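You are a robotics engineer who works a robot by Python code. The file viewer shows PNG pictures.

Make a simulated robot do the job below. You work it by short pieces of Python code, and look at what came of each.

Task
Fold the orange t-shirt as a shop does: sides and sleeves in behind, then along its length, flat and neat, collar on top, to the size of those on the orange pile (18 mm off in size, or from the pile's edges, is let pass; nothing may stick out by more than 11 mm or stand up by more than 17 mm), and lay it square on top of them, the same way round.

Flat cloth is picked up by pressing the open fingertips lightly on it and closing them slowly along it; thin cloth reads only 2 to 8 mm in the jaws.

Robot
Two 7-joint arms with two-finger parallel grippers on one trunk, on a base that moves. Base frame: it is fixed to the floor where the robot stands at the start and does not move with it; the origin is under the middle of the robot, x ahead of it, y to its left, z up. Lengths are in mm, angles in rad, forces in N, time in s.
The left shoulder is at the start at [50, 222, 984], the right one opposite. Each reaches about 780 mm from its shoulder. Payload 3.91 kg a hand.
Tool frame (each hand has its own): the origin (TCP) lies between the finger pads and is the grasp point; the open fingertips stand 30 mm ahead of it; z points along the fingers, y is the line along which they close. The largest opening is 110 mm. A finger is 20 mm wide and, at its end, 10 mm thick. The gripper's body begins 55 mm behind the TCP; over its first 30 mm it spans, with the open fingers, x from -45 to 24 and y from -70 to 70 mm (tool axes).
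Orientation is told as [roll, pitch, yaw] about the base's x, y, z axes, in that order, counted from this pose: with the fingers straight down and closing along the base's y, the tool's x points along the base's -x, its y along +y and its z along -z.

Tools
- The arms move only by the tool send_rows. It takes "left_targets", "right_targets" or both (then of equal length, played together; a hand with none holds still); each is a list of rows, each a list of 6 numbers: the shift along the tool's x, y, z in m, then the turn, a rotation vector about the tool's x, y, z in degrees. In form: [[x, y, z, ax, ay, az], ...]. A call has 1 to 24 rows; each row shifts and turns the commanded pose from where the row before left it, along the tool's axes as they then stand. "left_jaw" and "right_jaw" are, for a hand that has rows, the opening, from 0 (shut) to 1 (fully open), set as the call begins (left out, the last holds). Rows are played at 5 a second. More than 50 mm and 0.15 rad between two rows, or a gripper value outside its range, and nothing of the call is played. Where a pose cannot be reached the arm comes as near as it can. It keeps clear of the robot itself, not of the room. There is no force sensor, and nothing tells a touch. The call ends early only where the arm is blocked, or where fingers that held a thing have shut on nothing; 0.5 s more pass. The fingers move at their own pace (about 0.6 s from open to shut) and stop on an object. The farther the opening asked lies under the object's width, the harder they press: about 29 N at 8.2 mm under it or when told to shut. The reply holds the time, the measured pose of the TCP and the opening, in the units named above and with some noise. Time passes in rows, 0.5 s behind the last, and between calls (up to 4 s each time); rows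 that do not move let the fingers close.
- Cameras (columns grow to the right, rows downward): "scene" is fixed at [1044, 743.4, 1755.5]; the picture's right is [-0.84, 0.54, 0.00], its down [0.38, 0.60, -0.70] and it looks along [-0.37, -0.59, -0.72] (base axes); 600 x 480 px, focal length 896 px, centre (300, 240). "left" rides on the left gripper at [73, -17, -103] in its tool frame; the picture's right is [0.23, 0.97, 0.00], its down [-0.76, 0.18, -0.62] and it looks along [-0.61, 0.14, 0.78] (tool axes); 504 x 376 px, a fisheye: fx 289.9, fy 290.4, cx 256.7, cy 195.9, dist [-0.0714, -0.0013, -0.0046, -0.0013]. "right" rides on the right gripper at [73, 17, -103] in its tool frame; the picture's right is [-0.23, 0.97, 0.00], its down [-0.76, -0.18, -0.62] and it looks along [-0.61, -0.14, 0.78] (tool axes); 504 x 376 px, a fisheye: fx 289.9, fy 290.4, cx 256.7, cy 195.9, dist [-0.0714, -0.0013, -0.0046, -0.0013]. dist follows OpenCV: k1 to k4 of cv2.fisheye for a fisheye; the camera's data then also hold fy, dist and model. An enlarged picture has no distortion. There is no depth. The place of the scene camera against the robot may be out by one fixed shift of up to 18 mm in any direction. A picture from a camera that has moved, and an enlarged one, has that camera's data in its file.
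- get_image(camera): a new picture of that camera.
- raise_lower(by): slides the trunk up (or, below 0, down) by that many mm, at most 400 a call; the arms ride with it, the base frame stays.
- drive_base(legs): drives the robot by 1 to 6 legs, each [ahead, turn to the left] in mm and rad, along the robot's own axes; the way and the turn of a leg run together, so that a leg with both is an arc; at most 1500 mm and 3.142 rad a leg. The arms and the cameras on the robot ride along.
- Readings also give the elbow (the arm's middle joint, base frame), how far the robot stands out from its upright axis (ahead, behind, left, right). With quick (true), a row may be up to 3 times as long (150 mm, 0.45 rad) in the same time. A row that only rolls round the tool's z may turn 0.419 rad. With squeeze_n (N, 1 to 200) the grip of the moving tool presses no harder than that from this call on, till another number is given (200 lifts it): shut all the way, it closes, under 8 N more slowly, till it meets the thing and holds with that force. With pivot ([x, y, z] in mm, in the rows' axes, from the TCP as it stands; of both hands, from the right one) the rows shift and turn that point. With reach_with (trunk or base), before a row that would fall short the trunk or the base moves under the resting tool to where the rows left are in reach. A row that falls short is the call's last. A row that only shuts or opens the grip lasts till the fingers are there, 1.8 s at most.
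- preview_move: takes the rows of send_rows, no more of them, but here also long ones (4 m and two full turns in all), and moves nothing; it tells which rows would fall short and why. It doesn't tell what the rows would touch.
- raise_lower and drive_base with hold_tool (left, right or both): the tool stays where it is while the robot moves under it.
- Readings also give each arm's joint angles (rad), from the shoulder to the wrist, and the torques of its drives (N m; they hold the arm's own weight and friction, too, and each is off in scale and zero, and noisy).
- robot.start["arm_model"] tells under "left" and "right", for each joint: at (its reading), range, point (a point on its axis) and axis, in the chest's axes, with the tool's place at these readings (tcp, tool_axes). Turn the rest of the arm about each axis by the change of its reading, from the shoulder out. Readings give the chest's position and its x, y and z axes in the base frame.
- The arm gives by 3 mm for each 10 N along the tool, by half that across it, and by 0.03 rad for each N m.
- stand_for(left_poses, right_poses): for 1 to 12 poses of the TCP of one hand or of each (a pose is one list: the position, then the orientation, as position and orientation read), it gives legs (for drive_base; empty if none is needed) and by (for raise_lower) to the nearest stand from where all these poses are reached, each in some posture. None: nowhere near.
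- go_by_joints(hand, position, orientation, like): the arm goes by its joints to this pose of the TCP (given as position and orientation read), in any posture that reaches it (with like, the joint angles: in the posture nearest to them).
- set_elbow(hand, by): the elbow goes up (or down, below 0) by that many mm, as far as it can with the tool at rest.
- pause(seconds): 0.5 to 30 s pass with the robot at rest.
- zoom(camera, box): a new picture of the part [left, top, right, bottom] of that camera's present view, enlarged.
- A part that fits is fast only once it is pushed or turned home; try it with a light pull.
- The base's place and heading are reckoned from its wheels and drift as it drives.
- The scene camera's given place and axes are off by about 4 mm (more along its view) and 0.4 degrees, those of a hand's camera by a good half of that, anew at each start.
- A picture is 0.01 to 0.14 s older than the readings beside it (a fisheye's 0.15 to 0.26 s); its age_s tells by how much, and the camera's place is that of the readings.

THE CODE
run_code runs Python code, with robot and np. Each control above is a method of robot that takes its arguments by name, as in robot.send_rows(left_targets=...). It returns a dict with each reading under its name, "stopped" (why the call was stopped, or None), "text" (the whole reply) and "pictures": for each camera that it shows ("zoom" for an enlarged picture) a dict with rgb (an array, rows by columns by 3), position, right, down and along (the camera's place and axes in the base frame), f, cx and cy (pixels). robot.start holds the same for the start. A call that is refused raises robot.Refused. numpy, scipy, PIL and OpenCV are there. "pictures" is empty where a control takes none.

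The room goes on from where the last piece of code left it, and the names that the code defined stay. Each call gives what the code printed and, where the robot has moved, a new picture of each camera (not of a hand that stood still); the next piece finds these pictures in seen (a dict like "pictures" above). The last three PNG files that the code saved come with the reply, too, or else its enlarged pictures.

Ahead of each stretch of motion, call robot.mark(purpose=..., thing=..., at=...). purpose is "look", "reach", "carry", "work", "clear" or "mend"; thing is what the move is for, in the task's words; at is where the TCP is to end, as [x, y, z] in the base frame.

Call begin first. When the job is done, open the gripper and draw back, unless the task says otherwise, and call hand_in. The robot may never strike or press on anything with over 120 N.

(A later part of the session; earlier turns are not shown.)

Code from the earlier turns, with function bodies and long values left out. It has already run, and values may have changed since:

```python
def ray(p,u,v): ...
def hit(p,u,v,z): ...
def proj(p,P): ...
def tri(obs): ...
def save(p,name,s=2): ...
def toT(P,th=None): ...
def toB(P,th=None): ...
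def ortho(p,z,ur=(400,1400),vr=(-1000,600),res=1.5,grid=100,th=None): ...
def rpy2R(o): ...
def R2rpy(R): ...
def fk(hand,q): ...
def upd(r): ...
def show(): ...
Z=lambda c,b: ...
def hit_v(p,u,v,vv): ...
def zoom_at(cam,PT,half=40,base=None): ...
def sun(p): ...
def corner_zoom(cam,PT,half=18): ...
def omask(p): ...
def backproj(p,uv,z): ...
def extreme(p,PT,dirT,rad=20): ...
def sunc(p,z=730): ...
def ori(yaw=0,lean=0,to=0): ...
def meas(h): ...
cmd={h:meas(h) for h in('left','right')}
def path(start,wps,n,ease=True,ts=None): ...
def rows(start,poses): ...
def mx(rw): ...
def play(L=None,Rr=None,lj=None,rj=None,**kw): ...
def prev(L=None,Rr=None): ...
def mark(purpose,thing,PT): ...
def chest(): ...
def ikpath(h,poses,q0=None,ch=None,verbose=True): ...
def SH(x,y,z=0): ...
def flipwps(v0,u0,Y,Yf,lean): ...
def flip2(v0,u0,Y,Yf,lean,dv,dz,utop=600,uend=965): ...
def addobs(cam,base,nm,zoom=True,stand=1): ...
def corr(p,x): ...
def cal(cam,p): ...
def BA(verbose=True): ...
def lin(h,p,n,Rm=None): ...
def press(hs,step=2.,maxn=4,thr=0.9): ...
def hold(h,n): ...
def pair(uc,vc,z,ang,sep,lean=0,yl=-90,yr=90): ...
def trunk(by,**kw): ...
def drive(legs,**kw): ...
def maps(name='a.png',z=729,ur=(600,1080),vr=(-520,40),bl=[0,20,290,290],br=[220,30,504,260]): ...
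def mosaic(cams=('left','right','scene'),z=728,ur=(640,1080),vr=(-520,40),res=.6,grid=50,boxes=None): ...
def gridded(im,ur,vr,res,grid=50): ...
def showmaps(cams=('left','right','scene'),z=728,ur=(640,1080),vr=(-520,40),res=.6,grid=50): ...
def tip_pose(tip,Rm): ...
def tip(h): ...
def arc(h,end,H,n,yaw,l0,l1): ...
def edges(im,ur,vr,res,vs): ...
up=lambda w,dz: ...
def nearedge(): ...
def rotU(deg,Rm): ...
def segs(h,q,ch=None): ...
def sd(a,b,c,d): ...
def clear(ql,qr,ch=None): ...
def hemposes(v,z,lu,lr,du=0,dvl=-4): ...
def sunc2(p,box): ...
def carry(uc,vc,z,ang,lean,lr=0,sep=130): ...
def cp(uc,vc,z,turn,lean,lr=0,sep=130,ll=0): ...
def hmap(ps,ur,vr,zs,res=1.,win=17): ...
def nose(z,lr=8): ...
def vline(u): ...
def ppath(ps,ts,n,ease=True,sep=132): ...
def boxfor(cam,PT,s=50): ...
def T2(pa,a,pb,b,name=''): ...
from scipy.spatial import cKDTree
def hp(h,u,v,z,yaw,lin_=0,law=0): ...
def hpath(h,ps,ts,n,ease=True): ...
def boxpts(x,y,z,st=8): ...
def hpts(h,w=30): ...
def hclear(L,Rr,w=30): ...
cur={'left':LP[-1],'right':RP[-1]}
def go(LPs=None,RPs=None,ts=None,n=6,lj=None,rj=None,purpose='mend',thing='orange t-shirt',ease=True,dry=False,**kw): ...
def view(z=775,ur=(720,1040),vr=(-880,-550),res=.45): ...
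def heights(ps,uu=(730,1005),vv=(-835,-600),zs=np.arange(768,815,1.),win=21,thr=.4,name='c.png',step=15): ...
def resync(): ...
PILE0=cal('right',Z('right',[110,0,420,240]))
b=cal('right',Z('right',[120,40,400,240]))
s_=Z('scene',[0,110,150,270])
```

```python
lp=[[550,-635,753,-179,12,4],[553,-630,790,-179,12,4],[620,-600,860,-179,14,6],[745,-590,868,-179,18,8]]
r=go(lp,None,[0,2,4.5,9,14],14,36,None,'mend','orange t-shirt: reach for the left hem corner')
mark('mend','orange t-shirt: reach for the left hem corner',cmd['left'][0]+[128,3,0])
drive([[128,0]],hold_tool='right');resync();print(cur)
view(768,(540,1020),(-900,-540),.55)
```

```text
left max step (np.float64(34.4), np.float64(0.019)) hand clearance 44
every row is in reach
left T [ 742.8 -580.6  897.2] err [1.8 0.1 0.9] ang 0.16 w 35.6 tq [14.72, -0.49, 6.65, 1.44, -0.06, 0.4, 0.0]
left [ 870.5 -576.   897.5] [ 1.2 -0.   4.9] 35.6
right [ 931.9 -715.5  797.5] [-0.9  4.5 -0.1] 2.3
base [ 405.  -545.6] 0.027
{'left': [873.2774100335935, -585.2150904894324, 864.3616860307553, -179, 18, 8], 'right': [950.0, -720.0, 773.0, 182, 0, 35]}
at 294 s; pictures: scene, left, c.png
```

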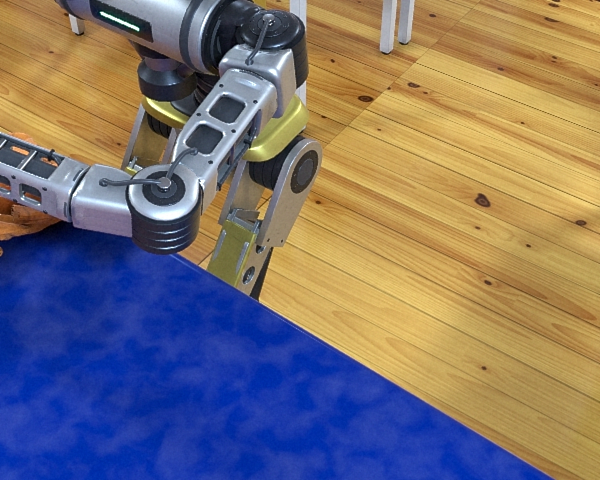

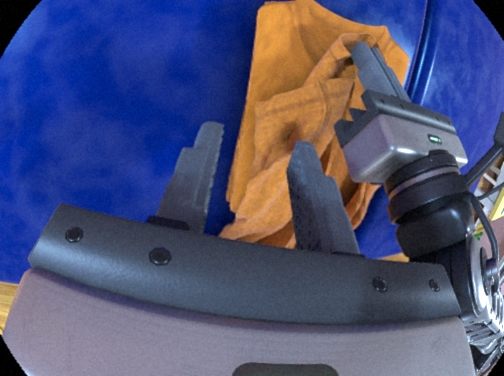

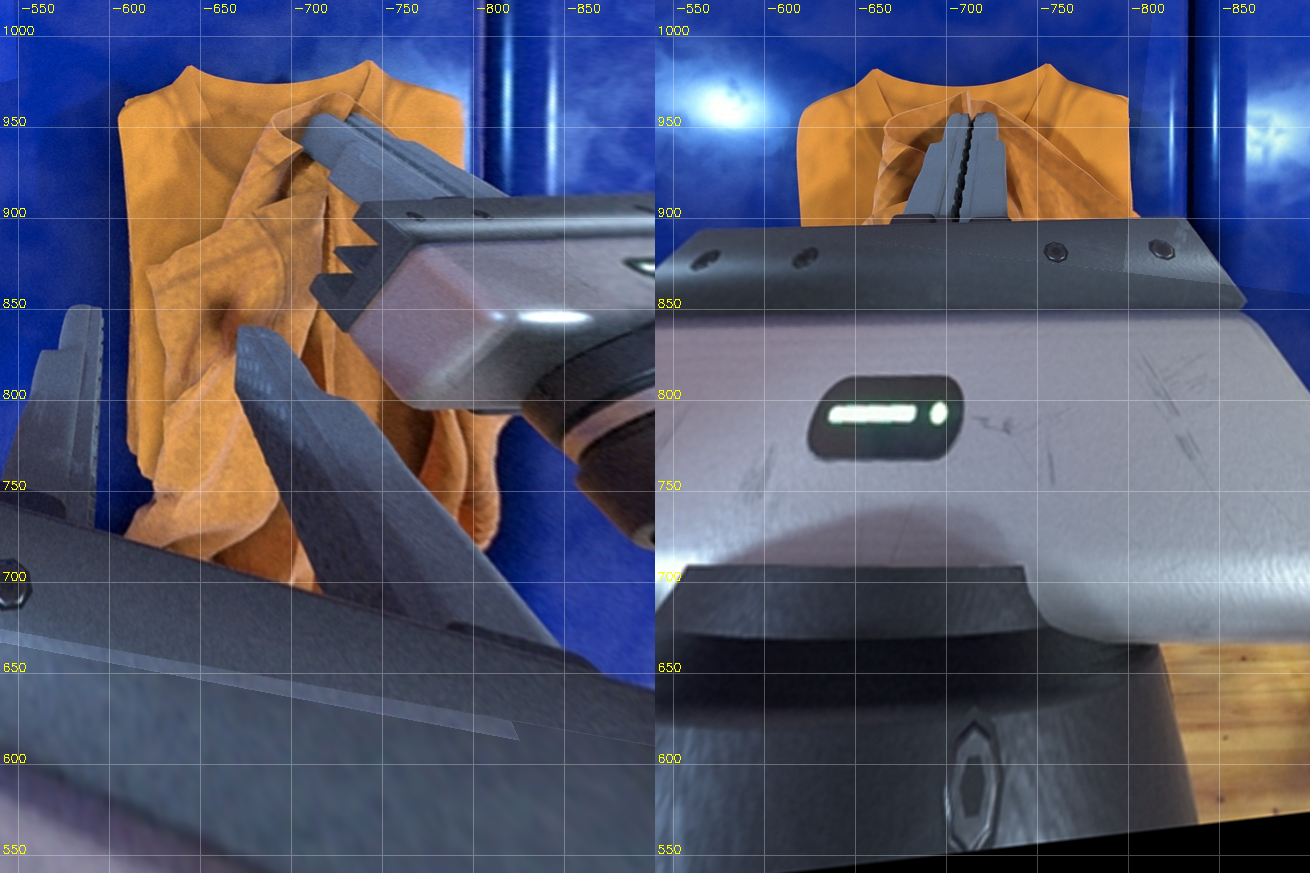

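```python
pl=cal('left',robot.get_image(camera='left')['pictures']['left'])
pr=cal('right',robot.get_image(camera='right')['pictures']['right'])
ps=robot.get_image(camera='scene')['pictures']['scene']
save(pl,'l.png');save(pr,'r.png');save(ps,'s.png')
```

```text
at 294 s; pictures: l.png, r.png, s.png
```

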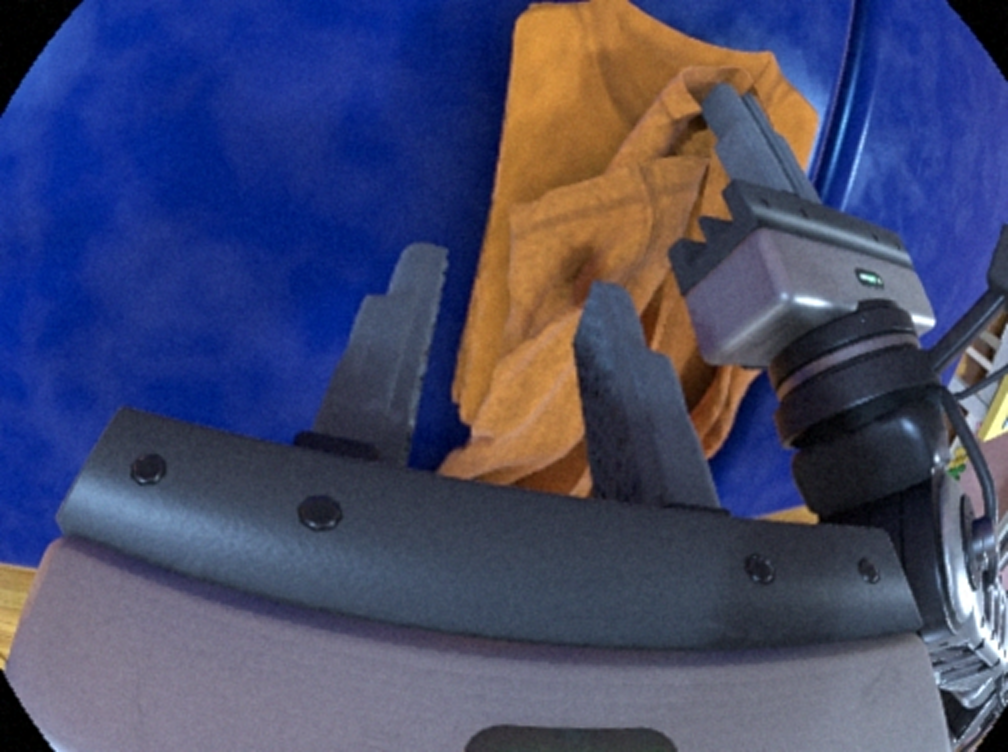

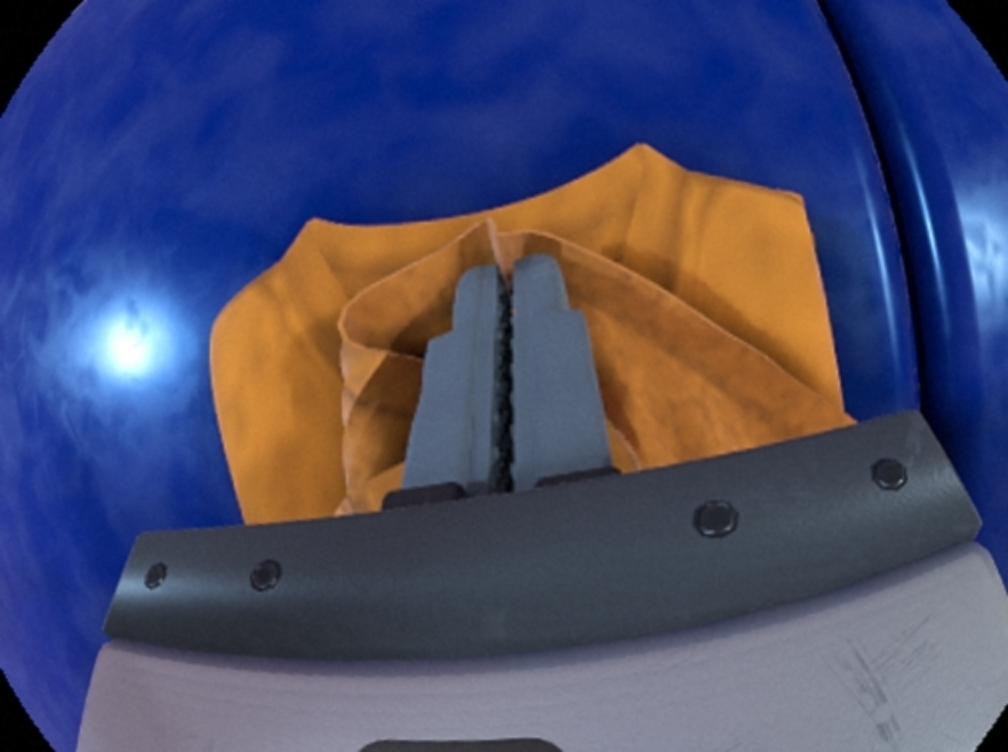

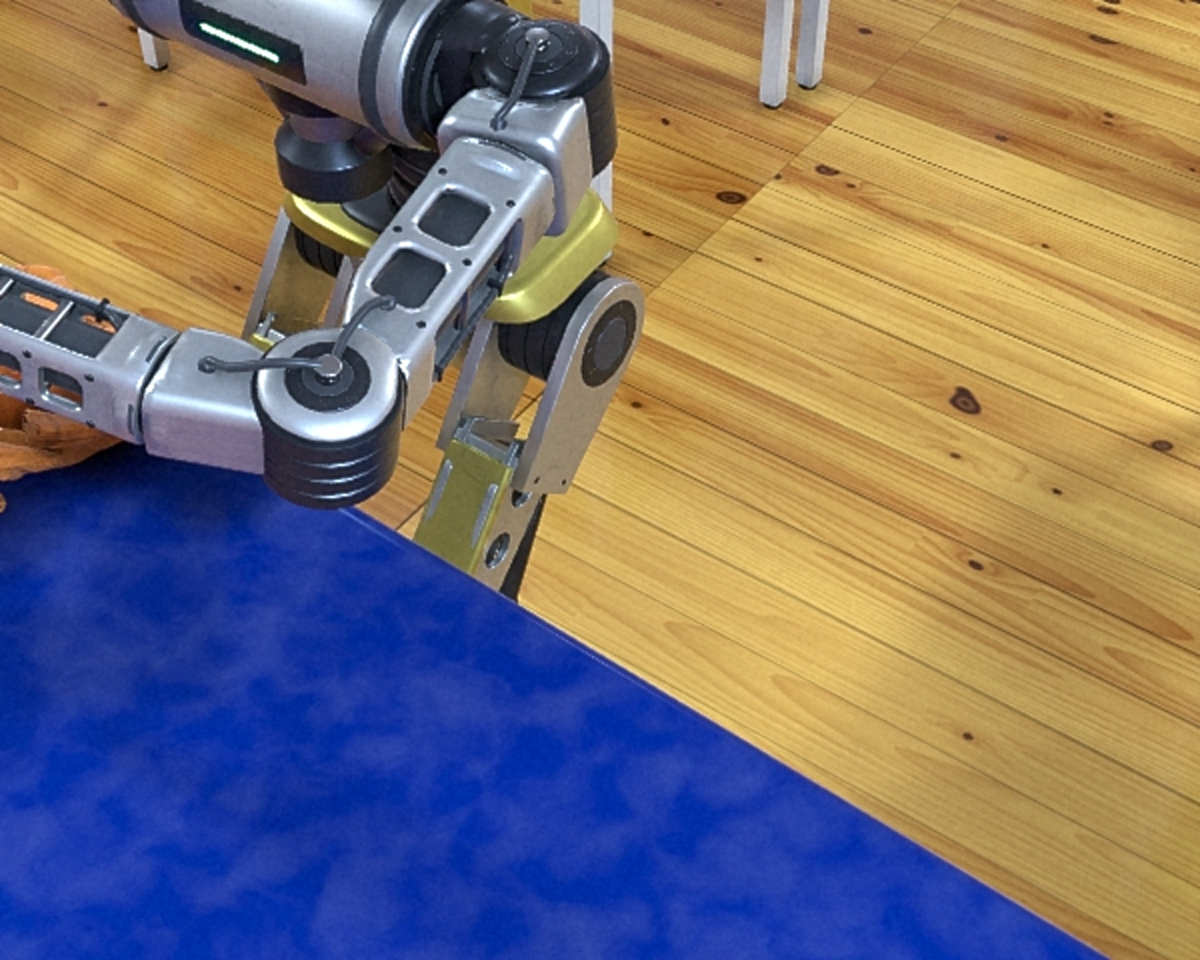

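```python
for h in cmd: cmd[h]=meas(h)
resync();print(cur)
zl=cal('left',Z('left',[220,10,420,190]));save(zl,'zl.png')
zr=cal('right',Z('right',[140,90,340,270]));save(zr,'zr.png')
view(770,(760,1020),(-860,-560),.4)
```

```text
{'left': [874.3217363848349, -585.3047983539597, 869.2429353521961, -179, 18, 8], 'right': [949.0254126477008, -715.5829993245358, 772.8531075303002, 182, 0, 35]}
at 294 s; pictures: zl.png, zr.png, c.png
```

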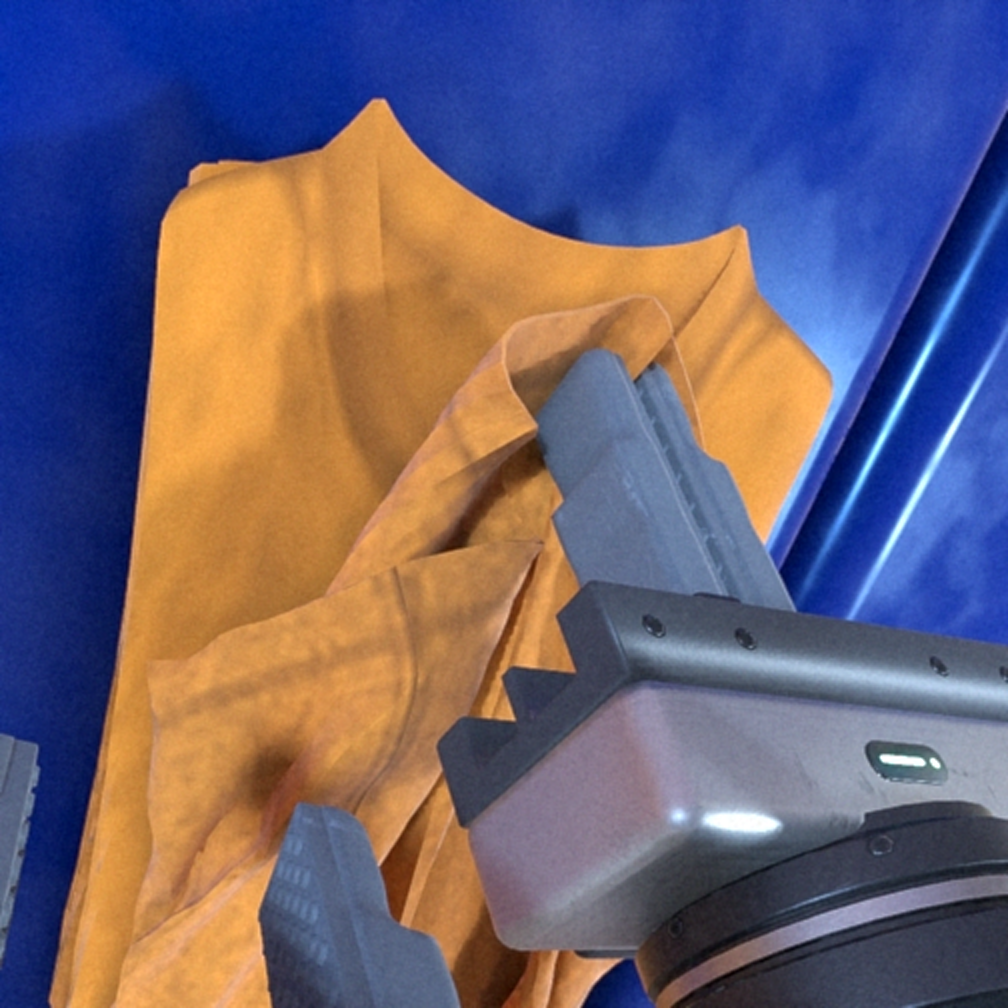

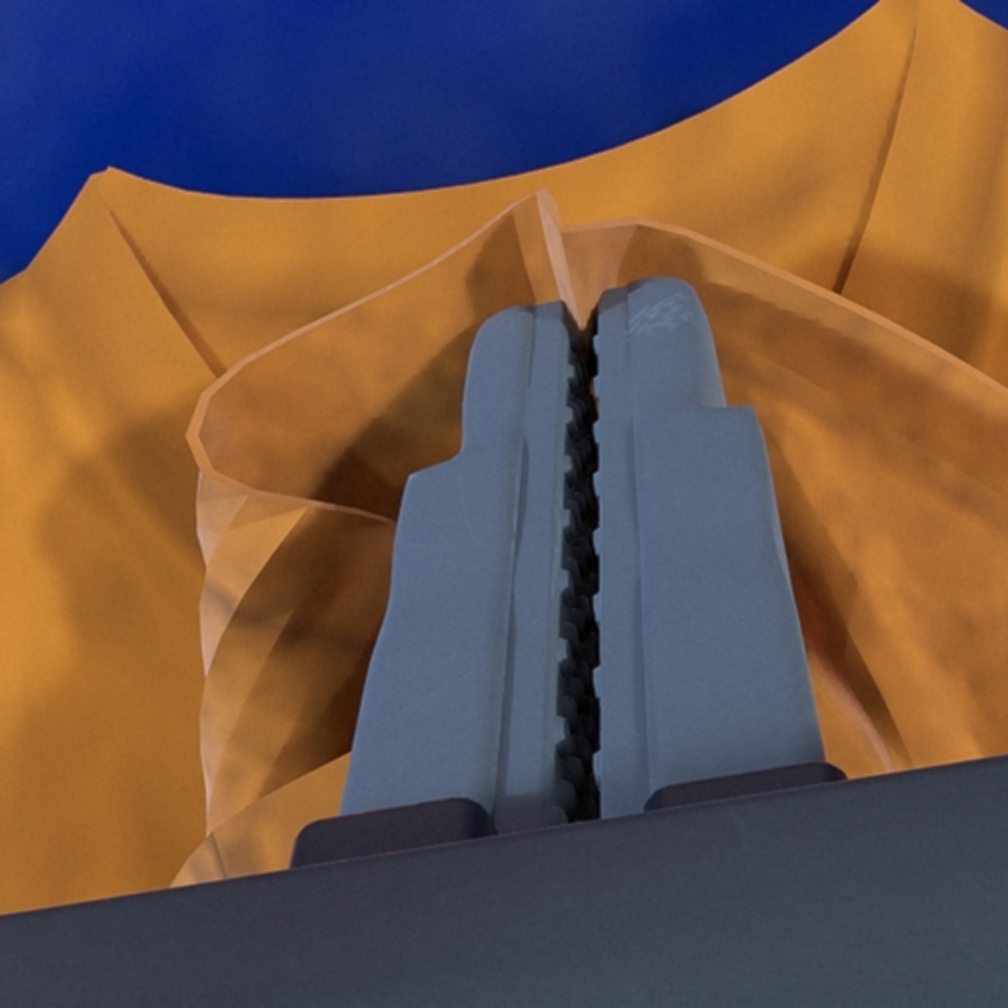

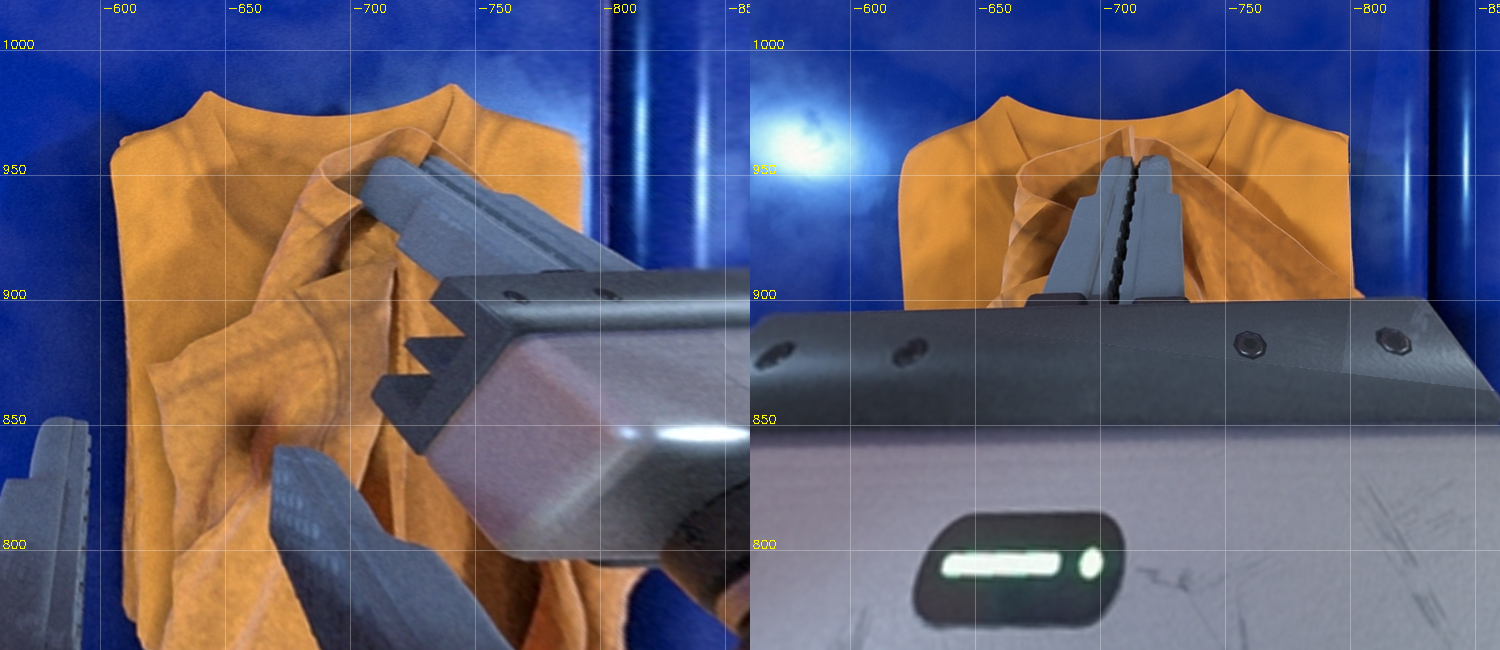

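```python
z1=cal('left',Z('left',[305,45,385,125]));save(z1,'zl.png')
z2=cal('left',Z('left',[235,80,325,190]));save(z2,'zr.png')
z3=cal('left',Z('left',[200,130,400,260]));save(z3,'c.png')
```

```text
at 294 s; pictures: zl.png, zr.png, c.png
```

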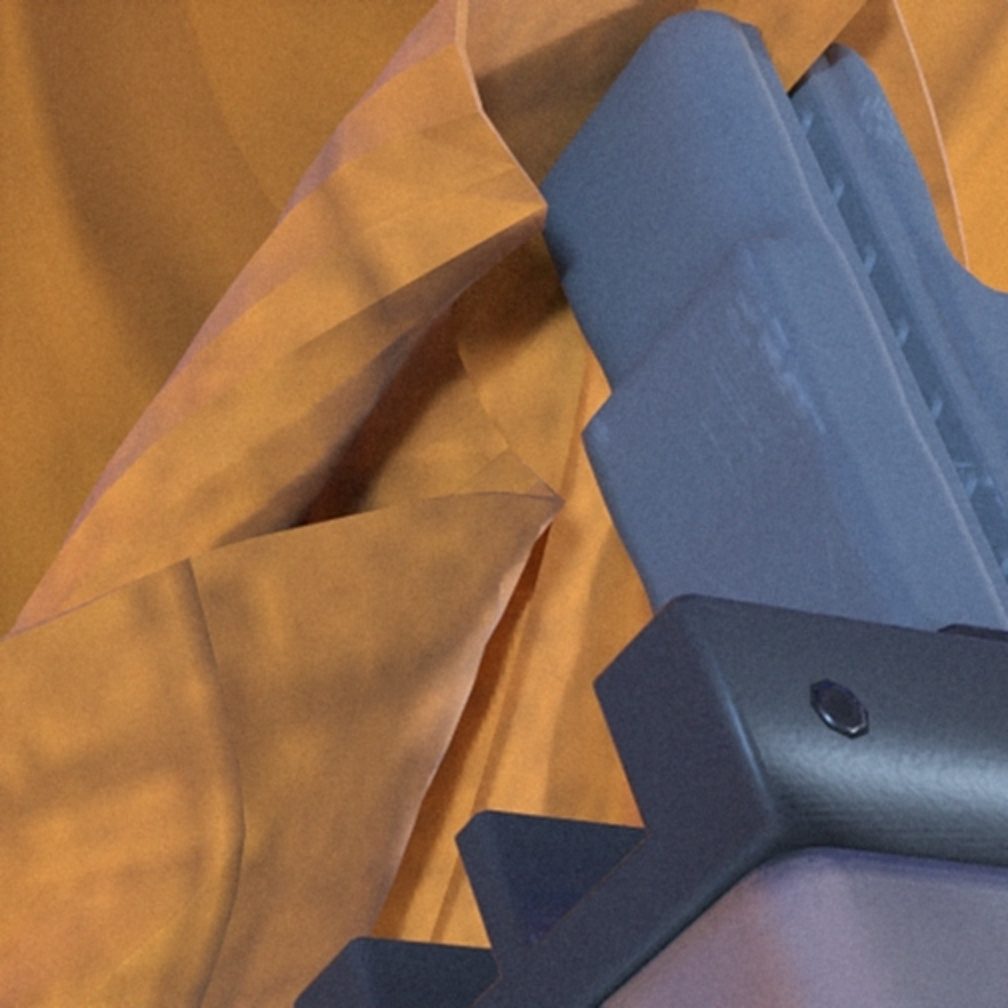

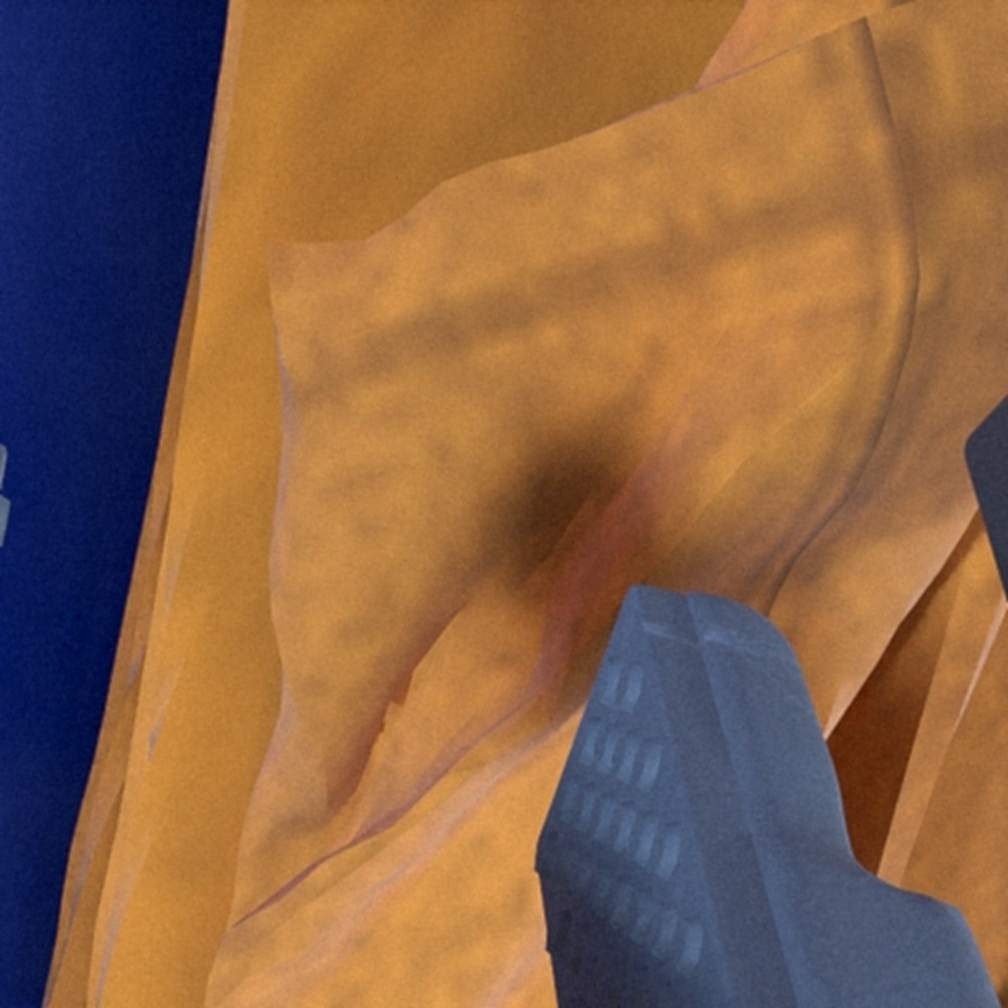

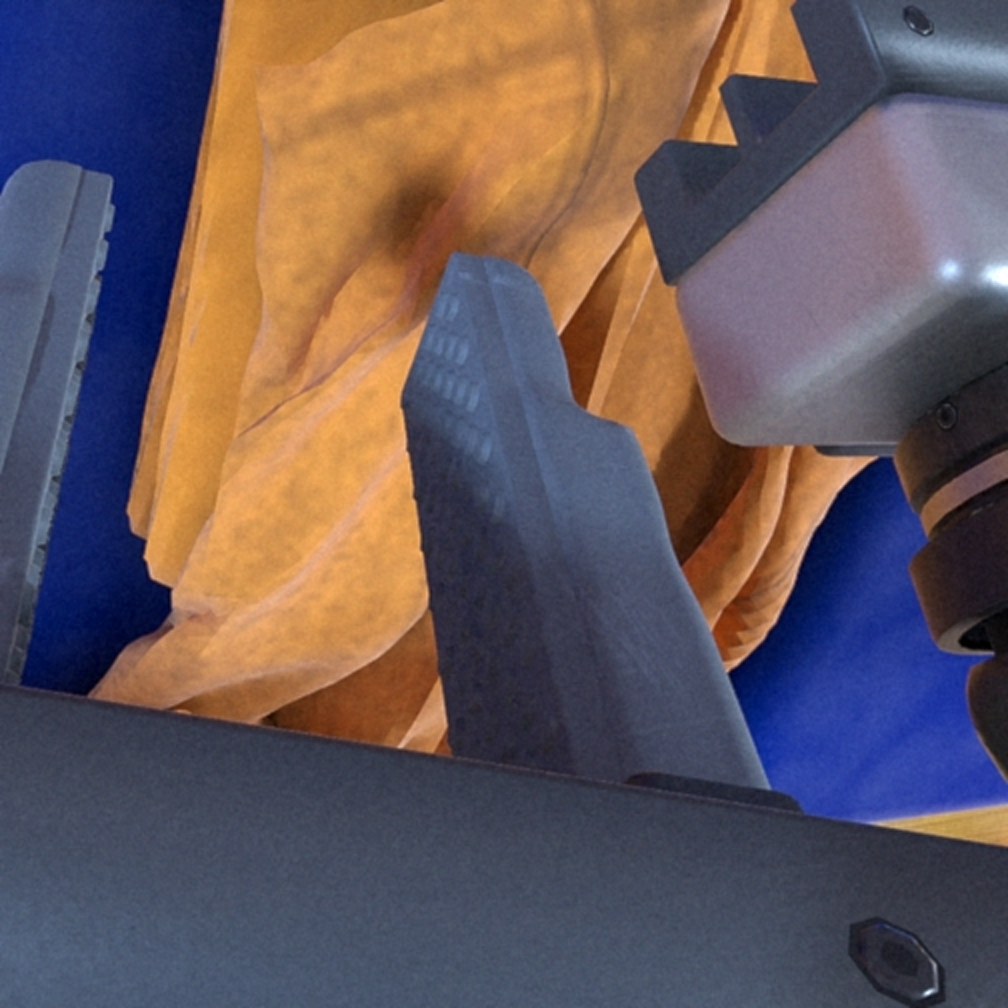

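```python
z4=cal('right',Z('right',[150,200,230,280]));save(z4,'zr.png')
T2(zl,(395,570),zr,(207,838),'seam end')
T2(zl,(505,340),zr,(200,410),'bend1')
for z in (765,775,785):
    print(z,backproj(z1,[[95,279],[281,250]],z).round(0).tolist(),backproj(z2,[[135,122],[458,140],[385,305],[220,92]],z).round(0).tolist())
print(zl['position'],toT(zl['position']),toT(zr['position']))
```

```text
seam end [ 905.1 -667.5  785.9] [array([ 0.1, -0.9]), array([0.4, 1.8])]
bend1 [ 950.7 -675.7  787.6] [array([-0.8,  1.9]), array([-0.6, -3.2])]
765 [[903.0, -681.0, 765.0], [915.0, -723.0, 765.0]] [[873.0, -621.0, 765.0], [878.0, -698.0, 765.0], [838.0, -693.0, 765.0], [881.0, -638.0, 765.0]]
775 [[904.0, -675.0, 775.0], [916.0, -715.0, 775.0]] [[875.0, -617.0, 775.0], [880.0, -691.0, 775.0], [842.0, -686.0, 775.0], [883.0, -633.0, 775.0]]
785 [[905.0, -668.0, 785.0], [916.0, -706.0, 785.0]] [[878.0, -613.0, 785.0], [882.0, -683.0, 785.0], [846.0, -679.0, 785.0], [885.0, -628.0, 785.0]]
[1051.97954894 -173.13477805  997.0829272 ] [ 927.00543757 -526.59048746  997.0829272 ] [ 932.76373775 -728.66975093  916.98246473]
at 294 s; pictures: zr.png
```

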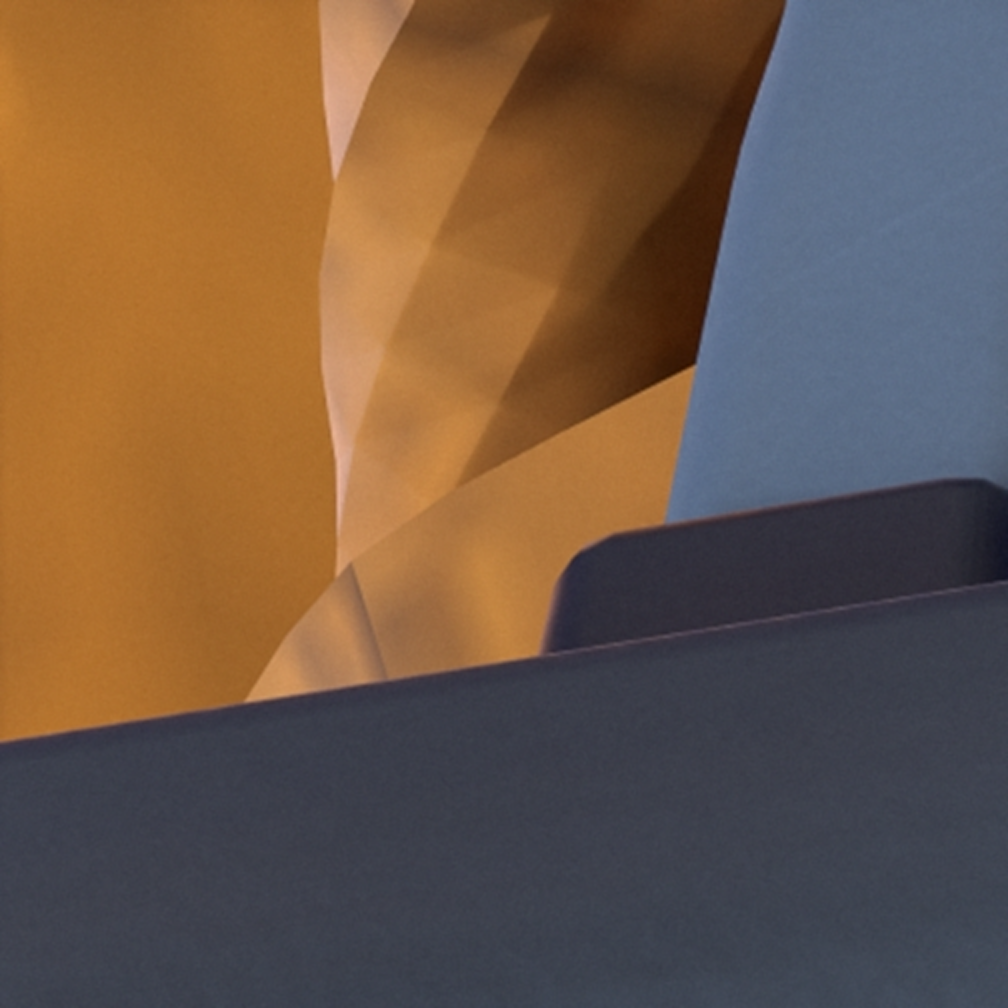

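```python
for Rp in ([949,-716,773,182,35,10],[955,-722,774,182,35,15],[960,-726,774,182,40,15],[960,-726,774,182,30,10]):
    for Lp in ([888,-674,781,-162,0,30],[888,-674,781,-162,5,25],[888,-674,781,-170,5,30],[880,-668,812,-162,5,30]):
        print(Rp,Lp,hclear([hp('left',*Lp)],[hp('right',*Rp)],36))
```

```text
[949, -716, 773, 182, 35, 10] [888, -674, 781, -162, 0, 30] [2]
[949, -716, 773, 182, 35, 10] [888, -674, 781, -162, 5, 25] [3]
[949, -716, 773, 182, 35, 10] [888, -674, 781, -170, 5, 30] [9]
[949, -716, 773, 182, 35, 10] [880, -668, 812, -162, 5, 30] [18]
[955, -722, 774, 182, 35, 15] [888, -674, 781, -162, 0, 30] [2]
[955, -722, 774, 182, 35, 15] [888, -674, 781, -162, 5, 25] [2]
[955, -722, 774, 182, 35, 15] [888, -674, 781, -170, 5, 30] [5]
[955, -722, 774, 182, 35, 15] [880, -668, 812, -162, 5, 30] [22]
[960, -726, 774, 182, 40, 15] [888, -674, 781, -162, 0, 30] [3]
[960, -726, 774, 182, 40, 15] [888, -674, 781, -162, 5, 25] [7]
[960, -726, 774, 182, 40, 15] [888, -674, 781, -170, 5, 30] [11]
[960, -726, 774, 182, 40, 15] [880, -668, 812, -162, 5, 30] [34]
[960, -726, 774, 182, 30, 10] [888, -674, 781, -162, 0, 30] [10]
[960, -726, 774, 182, 30, 10] [888, -674, 781, -162, 5, 25] [4]
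[960, -726, 774, 182, 30, 10] [888, -674, 781, -170, 5, 30] [20]
[960, -726, 774, 182, 30, 10] [880, -668, 812, -162, 5, 30] [22]
at 294 s; pictures: none, as the robot has not moved
```

```python
res=[]
for rl in (25,35,45):
  for rw in (-10,0,10):
    for ry in (182,170):
      for ll in (5,15):
        for ly in (-162,-170):
          for lw in (25,35):
            Rp=[955,-724,775,ry,rl,rw];Lp=[888,-674,781,ly,ll,lw]
            res.append((int(hclear([hp('left',*Lp)],[hp('right',*Rp)],36)[0]),Rp[3:],Lp[3:]))
res.sort(key=lambda x:-x[0])
for r in res:
    if r[0]>=18 and r[2][1]==5: print(r)
for rw in (-10,0,10):
    go(None,[[955,-724,775,182,35,rw]],n=8,dry=True)
```

```text
(51, [170, 25, -10], [-170, 5, 35])
(51, [170, 35, -10], [-170, 5, 35])
(51, [170, 45, -10], [-170, 5, 35])
(50, [170, 35, 0], [-170, 5, 35])
(50, [170, 45, 0], [-170, 5, 35])
(49, [170, 25, -10], [-170, 5, 25])
(49, [170, 25, 0], [-170, 5, 35])
(49, [170, 35, -10], [-162, 5, 35])
(49, [170, 35, -10], [-170, 5, 25])
(49, [170, 45, -10], [-162, 5, 35])
(49, [170, 45, -10], [-170, 5, 25])
(48, [170, 25, -10], [-162, 5, 35])
(48, [182, 35, -10], [-170, 5, 35])
(48, [182, 45, -10], [-170, 5, 35])
(47, [182, 25, -10], [-170, 5, 35])
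(47, [170, 45, -10], [-162, 5, 25])
(47, [170, 45, 0], [-162, 5, 35])
(46, [170, 35, -10], [-162, 5, 25])
(46, [170, 35, 0], [-162, 5, 35])
(46, [182, 45, -10], [-170, 5, 25])
(45, [182, 45, -10], [-162, 5, 35])
(44, [182, 25, -10], [-162, 5, 35])
(44, [182, 35, -10], [-162, 5, 35])
(43, [170, 25, -10], [-162, 5, 25])
(43, [170, 25, 0], [-162, 5, 35])
(43, [182, 35, 0], [-170, 5, 35])
(43, [182, 45, 0], [-170, 5, 35])
(42, [182, 35, -10], [-170, 5, 25])
(39, [182, 45, -10], [-162, 5, 25])
(39, [170, 45, 0], [-170, 5, 25])
(38, [182, 25, -10], [-170, 5, 25])
(38, [182, 25, 0], [-170, 5, 35])
(38, [170, 45, 10], [-170, 5, 35])
(36, [182, 35, -10], [-162, 5, 25])
(36, [182, 45, 0], [-162, 5, 35])
(35, [182, 25, 0], [-162, 5, 35])
(35, [182, 35, 0], [-162, 5, 35])
(34, [170, 35, 10], [-170, 5, 35])
(33, [182, 25, -10], [-162, 5, 25])
(33, [170, 35, 0], [-170, 5, 25])
(33, [170, 45, 0], [-162, 5, 25])
(31, [170, 45, 10], [-162, 5, 35])
(29, [170, 35, 0], [-162, 5, 25])
(28, [170, 35, 10], [-162, 5, 35])
(27, [170, 25, 0], [-170, 5, 25])
(26, [170, 25, 10], [-170, 5, 35])
(26, [182, 45, 0], [-170, 5, 25])
(25, [182, 35, 0], [-170, 5, 25])
(24, [182, 35, 10], [-170, 5, 35])
(24, [182, 45, 10], [-170, 5, 35])
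(23, [170, 25, 0], [-162, 5, 25])
(22, [170, 25, 10], [-162, 5, 35])
(21, [182, 45, 10], [-162, 5, 35])
(21, [170, 45, 10], [-170, 5, 25])
(20, [182, 45, 0], [-162, 5, 25])
(18, [182, 35, 0], [-162, 5, 25])
right max step (np.float64(6.5), np.float64(0.164)) hand clearance 49
every row is in reach
right max step (np.float64(5.9), np.float64(0.142)) hand clearance 48
every row is in reach
right max step (np.float64(5.4), np.float64(0.124)) hand clearance 48
every row is in reach
at 294 s; pictures: scene
```

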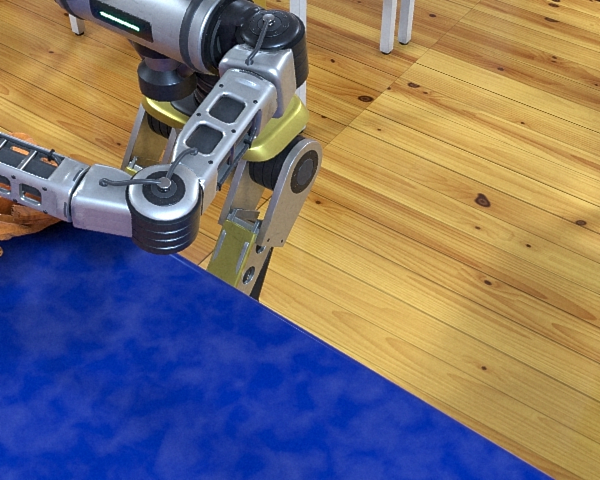

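```python
pl0=zl
r=go([[866,-662,825,-165,5,32]],[[953,-722,775,180,35,2]],n=9,lj=34,purpose='mend')
pl=cal('left',Z('left',[150,40,370,260]));pr=cal('right',Z('right',[100,120,340,300]))
save(pl,'zl.png');save(pr,'zr.png')
view(785,(780,1000),(-800,-580),.3)
```

```text
left max step (np.float64(14.6), np.float64(0.074)) right max step (np.float64(4.8), np.float64(0.126)) hand clearance 26
every row is in reach
left T [ 849.9 -659.7  850.8] err [-0.3 -0.3  0.5] ang 0.02 w 35.6 tq [12.98, -0.34, 6.38, 1.28, -0.47, 0.06, 0.06]
right T [ 952.6 -740.1  799.8] err [ 0.5 -0.9  0.2] ang 0.14 w 2.3 tq [12.07, 0.84, 8.58, 0.04, 0.72, 0.36, -0.06]
at 297 s; pictures: scene, right, left, zl.png, zr.png, c.png
```

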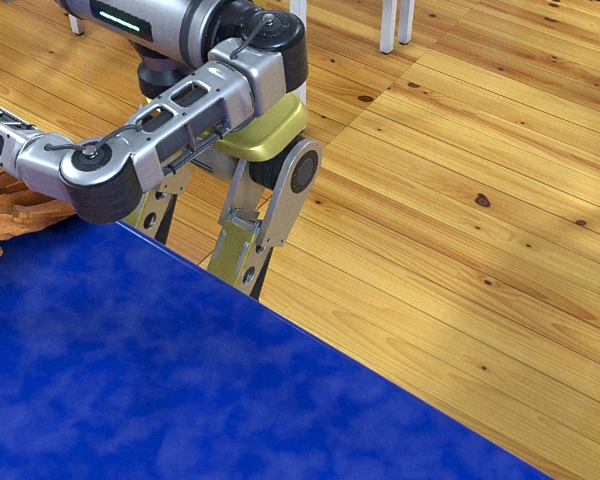

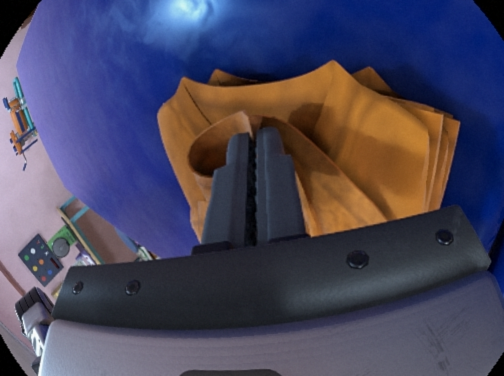

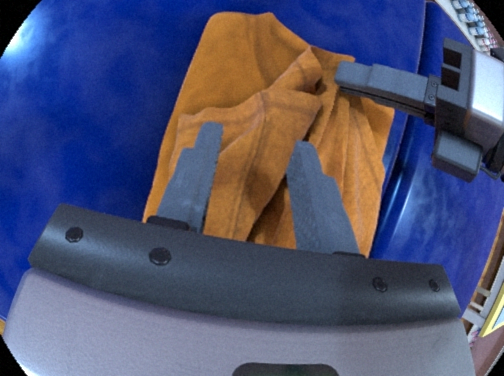

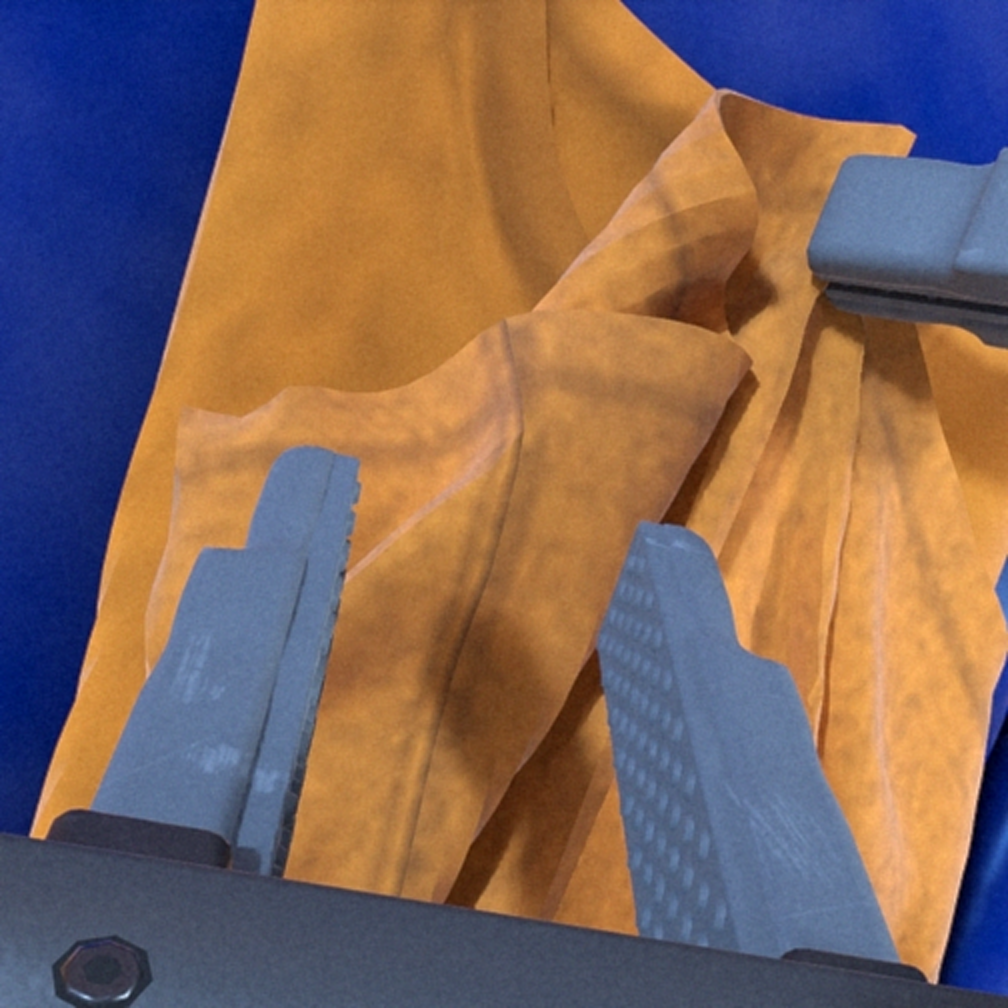

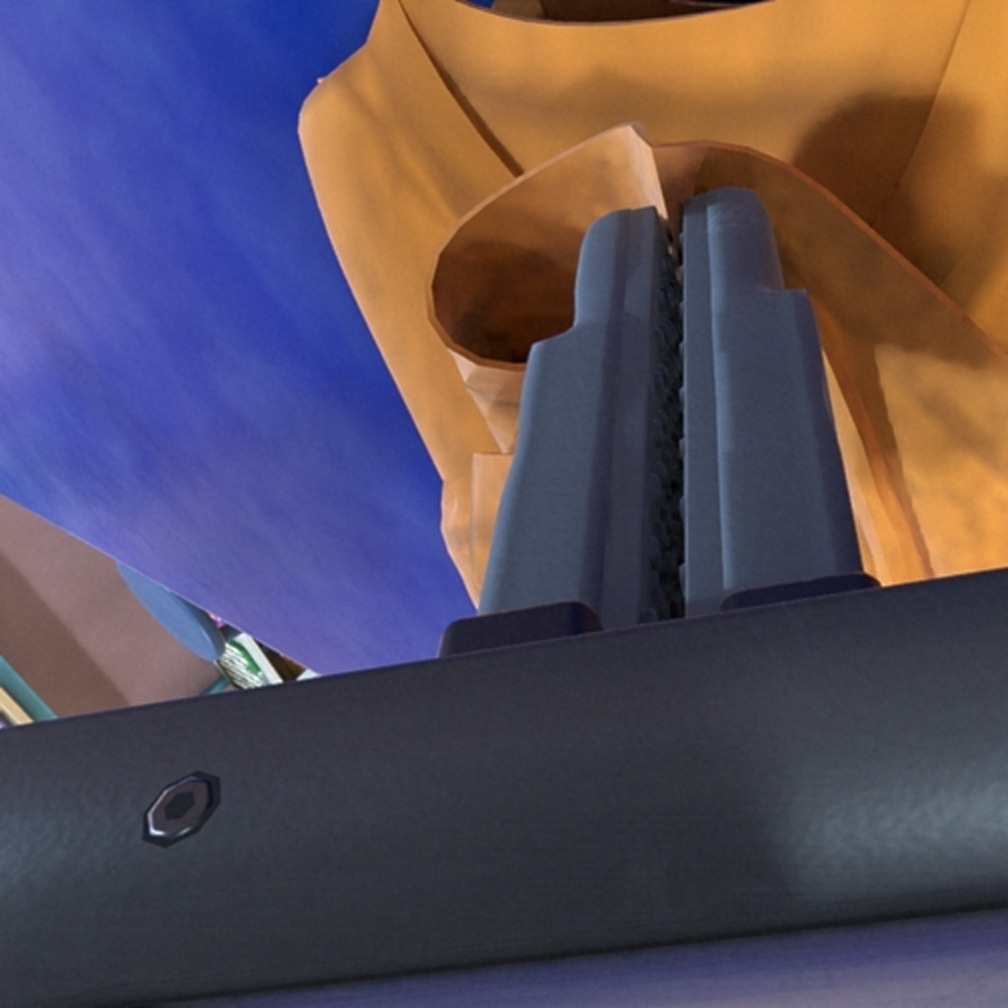

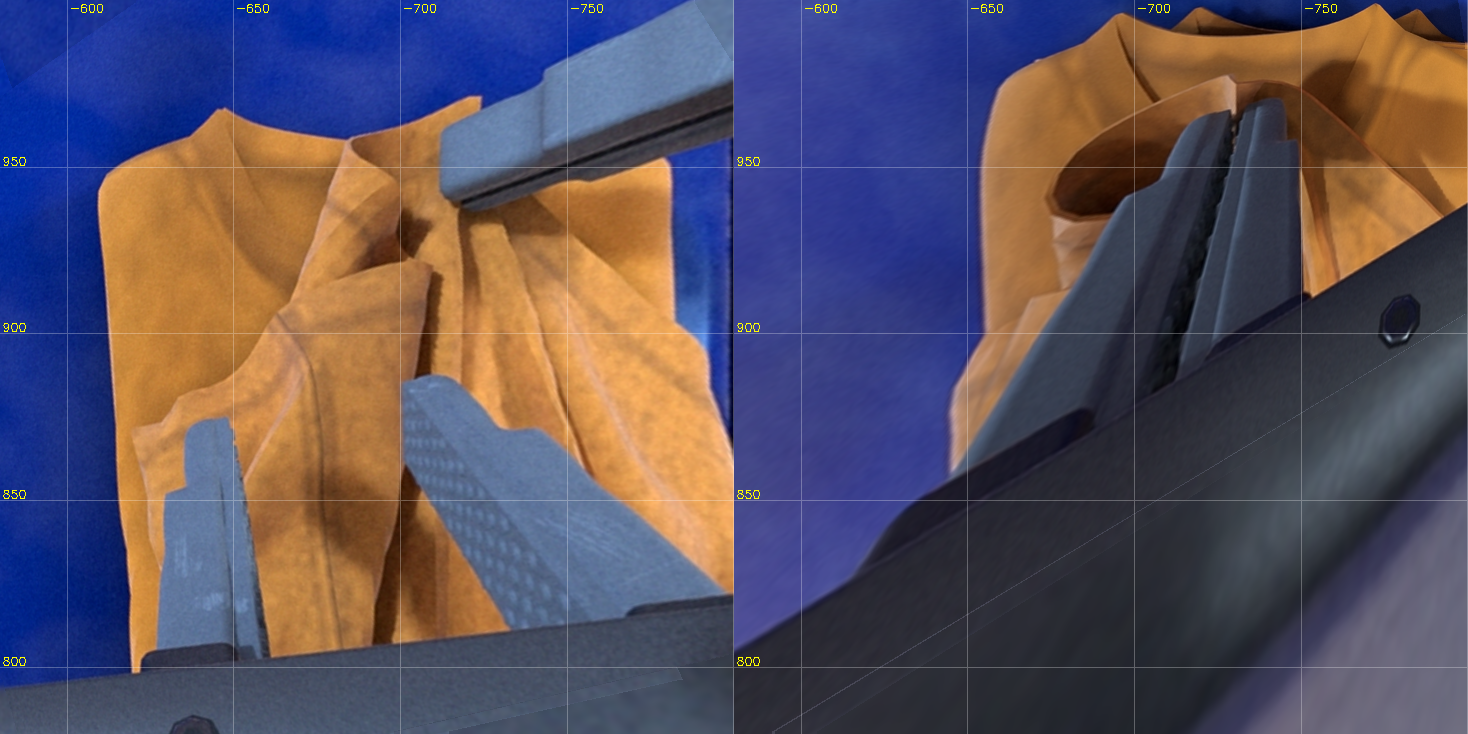

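```python
def curve3(pa,A,pb,B,zs=np.arange(740,830,.5)):
    A=np.array(A,float)/2;B=np.array(B,float)/2
    t=np.linspace(0,len(B)-1,400);Bd=np.c_[np.interp(t,range(len(B)),B[:,0]),np.interp(t,range(len(B)),B[:,1])]
    tr=cKDTree(Bd)
    for a in A:
        P=np.array([backproj(pa,a,z)[0] for z in zs]);d,_=tr.query(proj(pb,toB(P)));i=d.argmin();print(P[i].round(1),round(d[i],1))
curve3(pl,[(503,320),(515,375),(522,430),(512,490),(492,560),(465,630),(440,710)],z2,[(865,20),(885,110),(905,190),(918,280),(905,370),(880,440),(850,495),(805,550),(770,610)])
T2(pl,(503,320),z2,(865,20),'seam end');T2(pl,(181,408),z2,(270,244),'left fold');T2(pl,(752,362),z1,(562,500),'right fold');T2(pl,(287,388),z2,(440,184),'hem mid')
```

```text
[ 895.9 -654.1  819.5] 0.2
[ 891.1 -659.8  815. ] 0.1
[ 885.4 -665.2  810.5] 0.3
[ 876.9 -667.5  809. ] 0.3
[ 866.4 -670.2  804. ] 0.5
[ 854.7 -673.3  794.5] 0.4
[ 839.5 -680.   777.5] 23.3
seam end [ 905.1 -662.2  791.9] [array([ 3.6, -1.6]), array([-6.6,  3.8])]
left fold [ 873.1 -619.9  766.7] [array([ 0.5, -0.2]), array([-0.8,  0.8])]
right fold [ 917.6 -706.5  787.8] [array([-6.2,  1.7]), array([12.5, -3.9])]
hem mid [ 882.5 -634.6  772. ] [array([-0.8,  0.4]), array([ 1.2, -0.8])]
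at 297 s; pictures: none, as the robot has not moved
```

```python
z5=cal('right',Z('right',[175,180,245,270]));save(z5,'zr.png')
T2(pl,(503,320),pr,(476,455),'seam end')
for z in (785,790,795,800): print(z,backproj(pl,np.array([(503,320),(515,375),(522,430),(512,490),(492,560),(465,630),(440,710)])/2,z)[:,:2].round(0).tolist())
```

```text
seam end [ 906.9 -664.3  781.3] [array([0.3, 1.3]), array([-0.8, -0.8])]
785 [[906.0, -663.0], [899.0, -668.0], [891.0, -673.0], [881.0, -675.0], [868.0, -677.0], [855.0, -676.0], [840.0, -677.0]]
790 [[905.0, -662.0], [897.0, -667.0], [890.0, -672.0], [880.0, -674.0], [868.0, -675.0], [855.0, -675.0], [840.0, -676.0]]
795 [[903.0, -660.0], [896.0, -666.0], [889.0, -670.0], [879.0, -672.0], [867.0, -673.0], [855.0, -673.0], [841.0, -674.0]]
800 [[902.0, -659.0], [895.0, -664.0], [888.0, -668.0], [878.0, -670.0], [867.0, -672.0], [855.0, -672.0], [841.0, -672.0]]
at 297 s; pictures: zr.png
```

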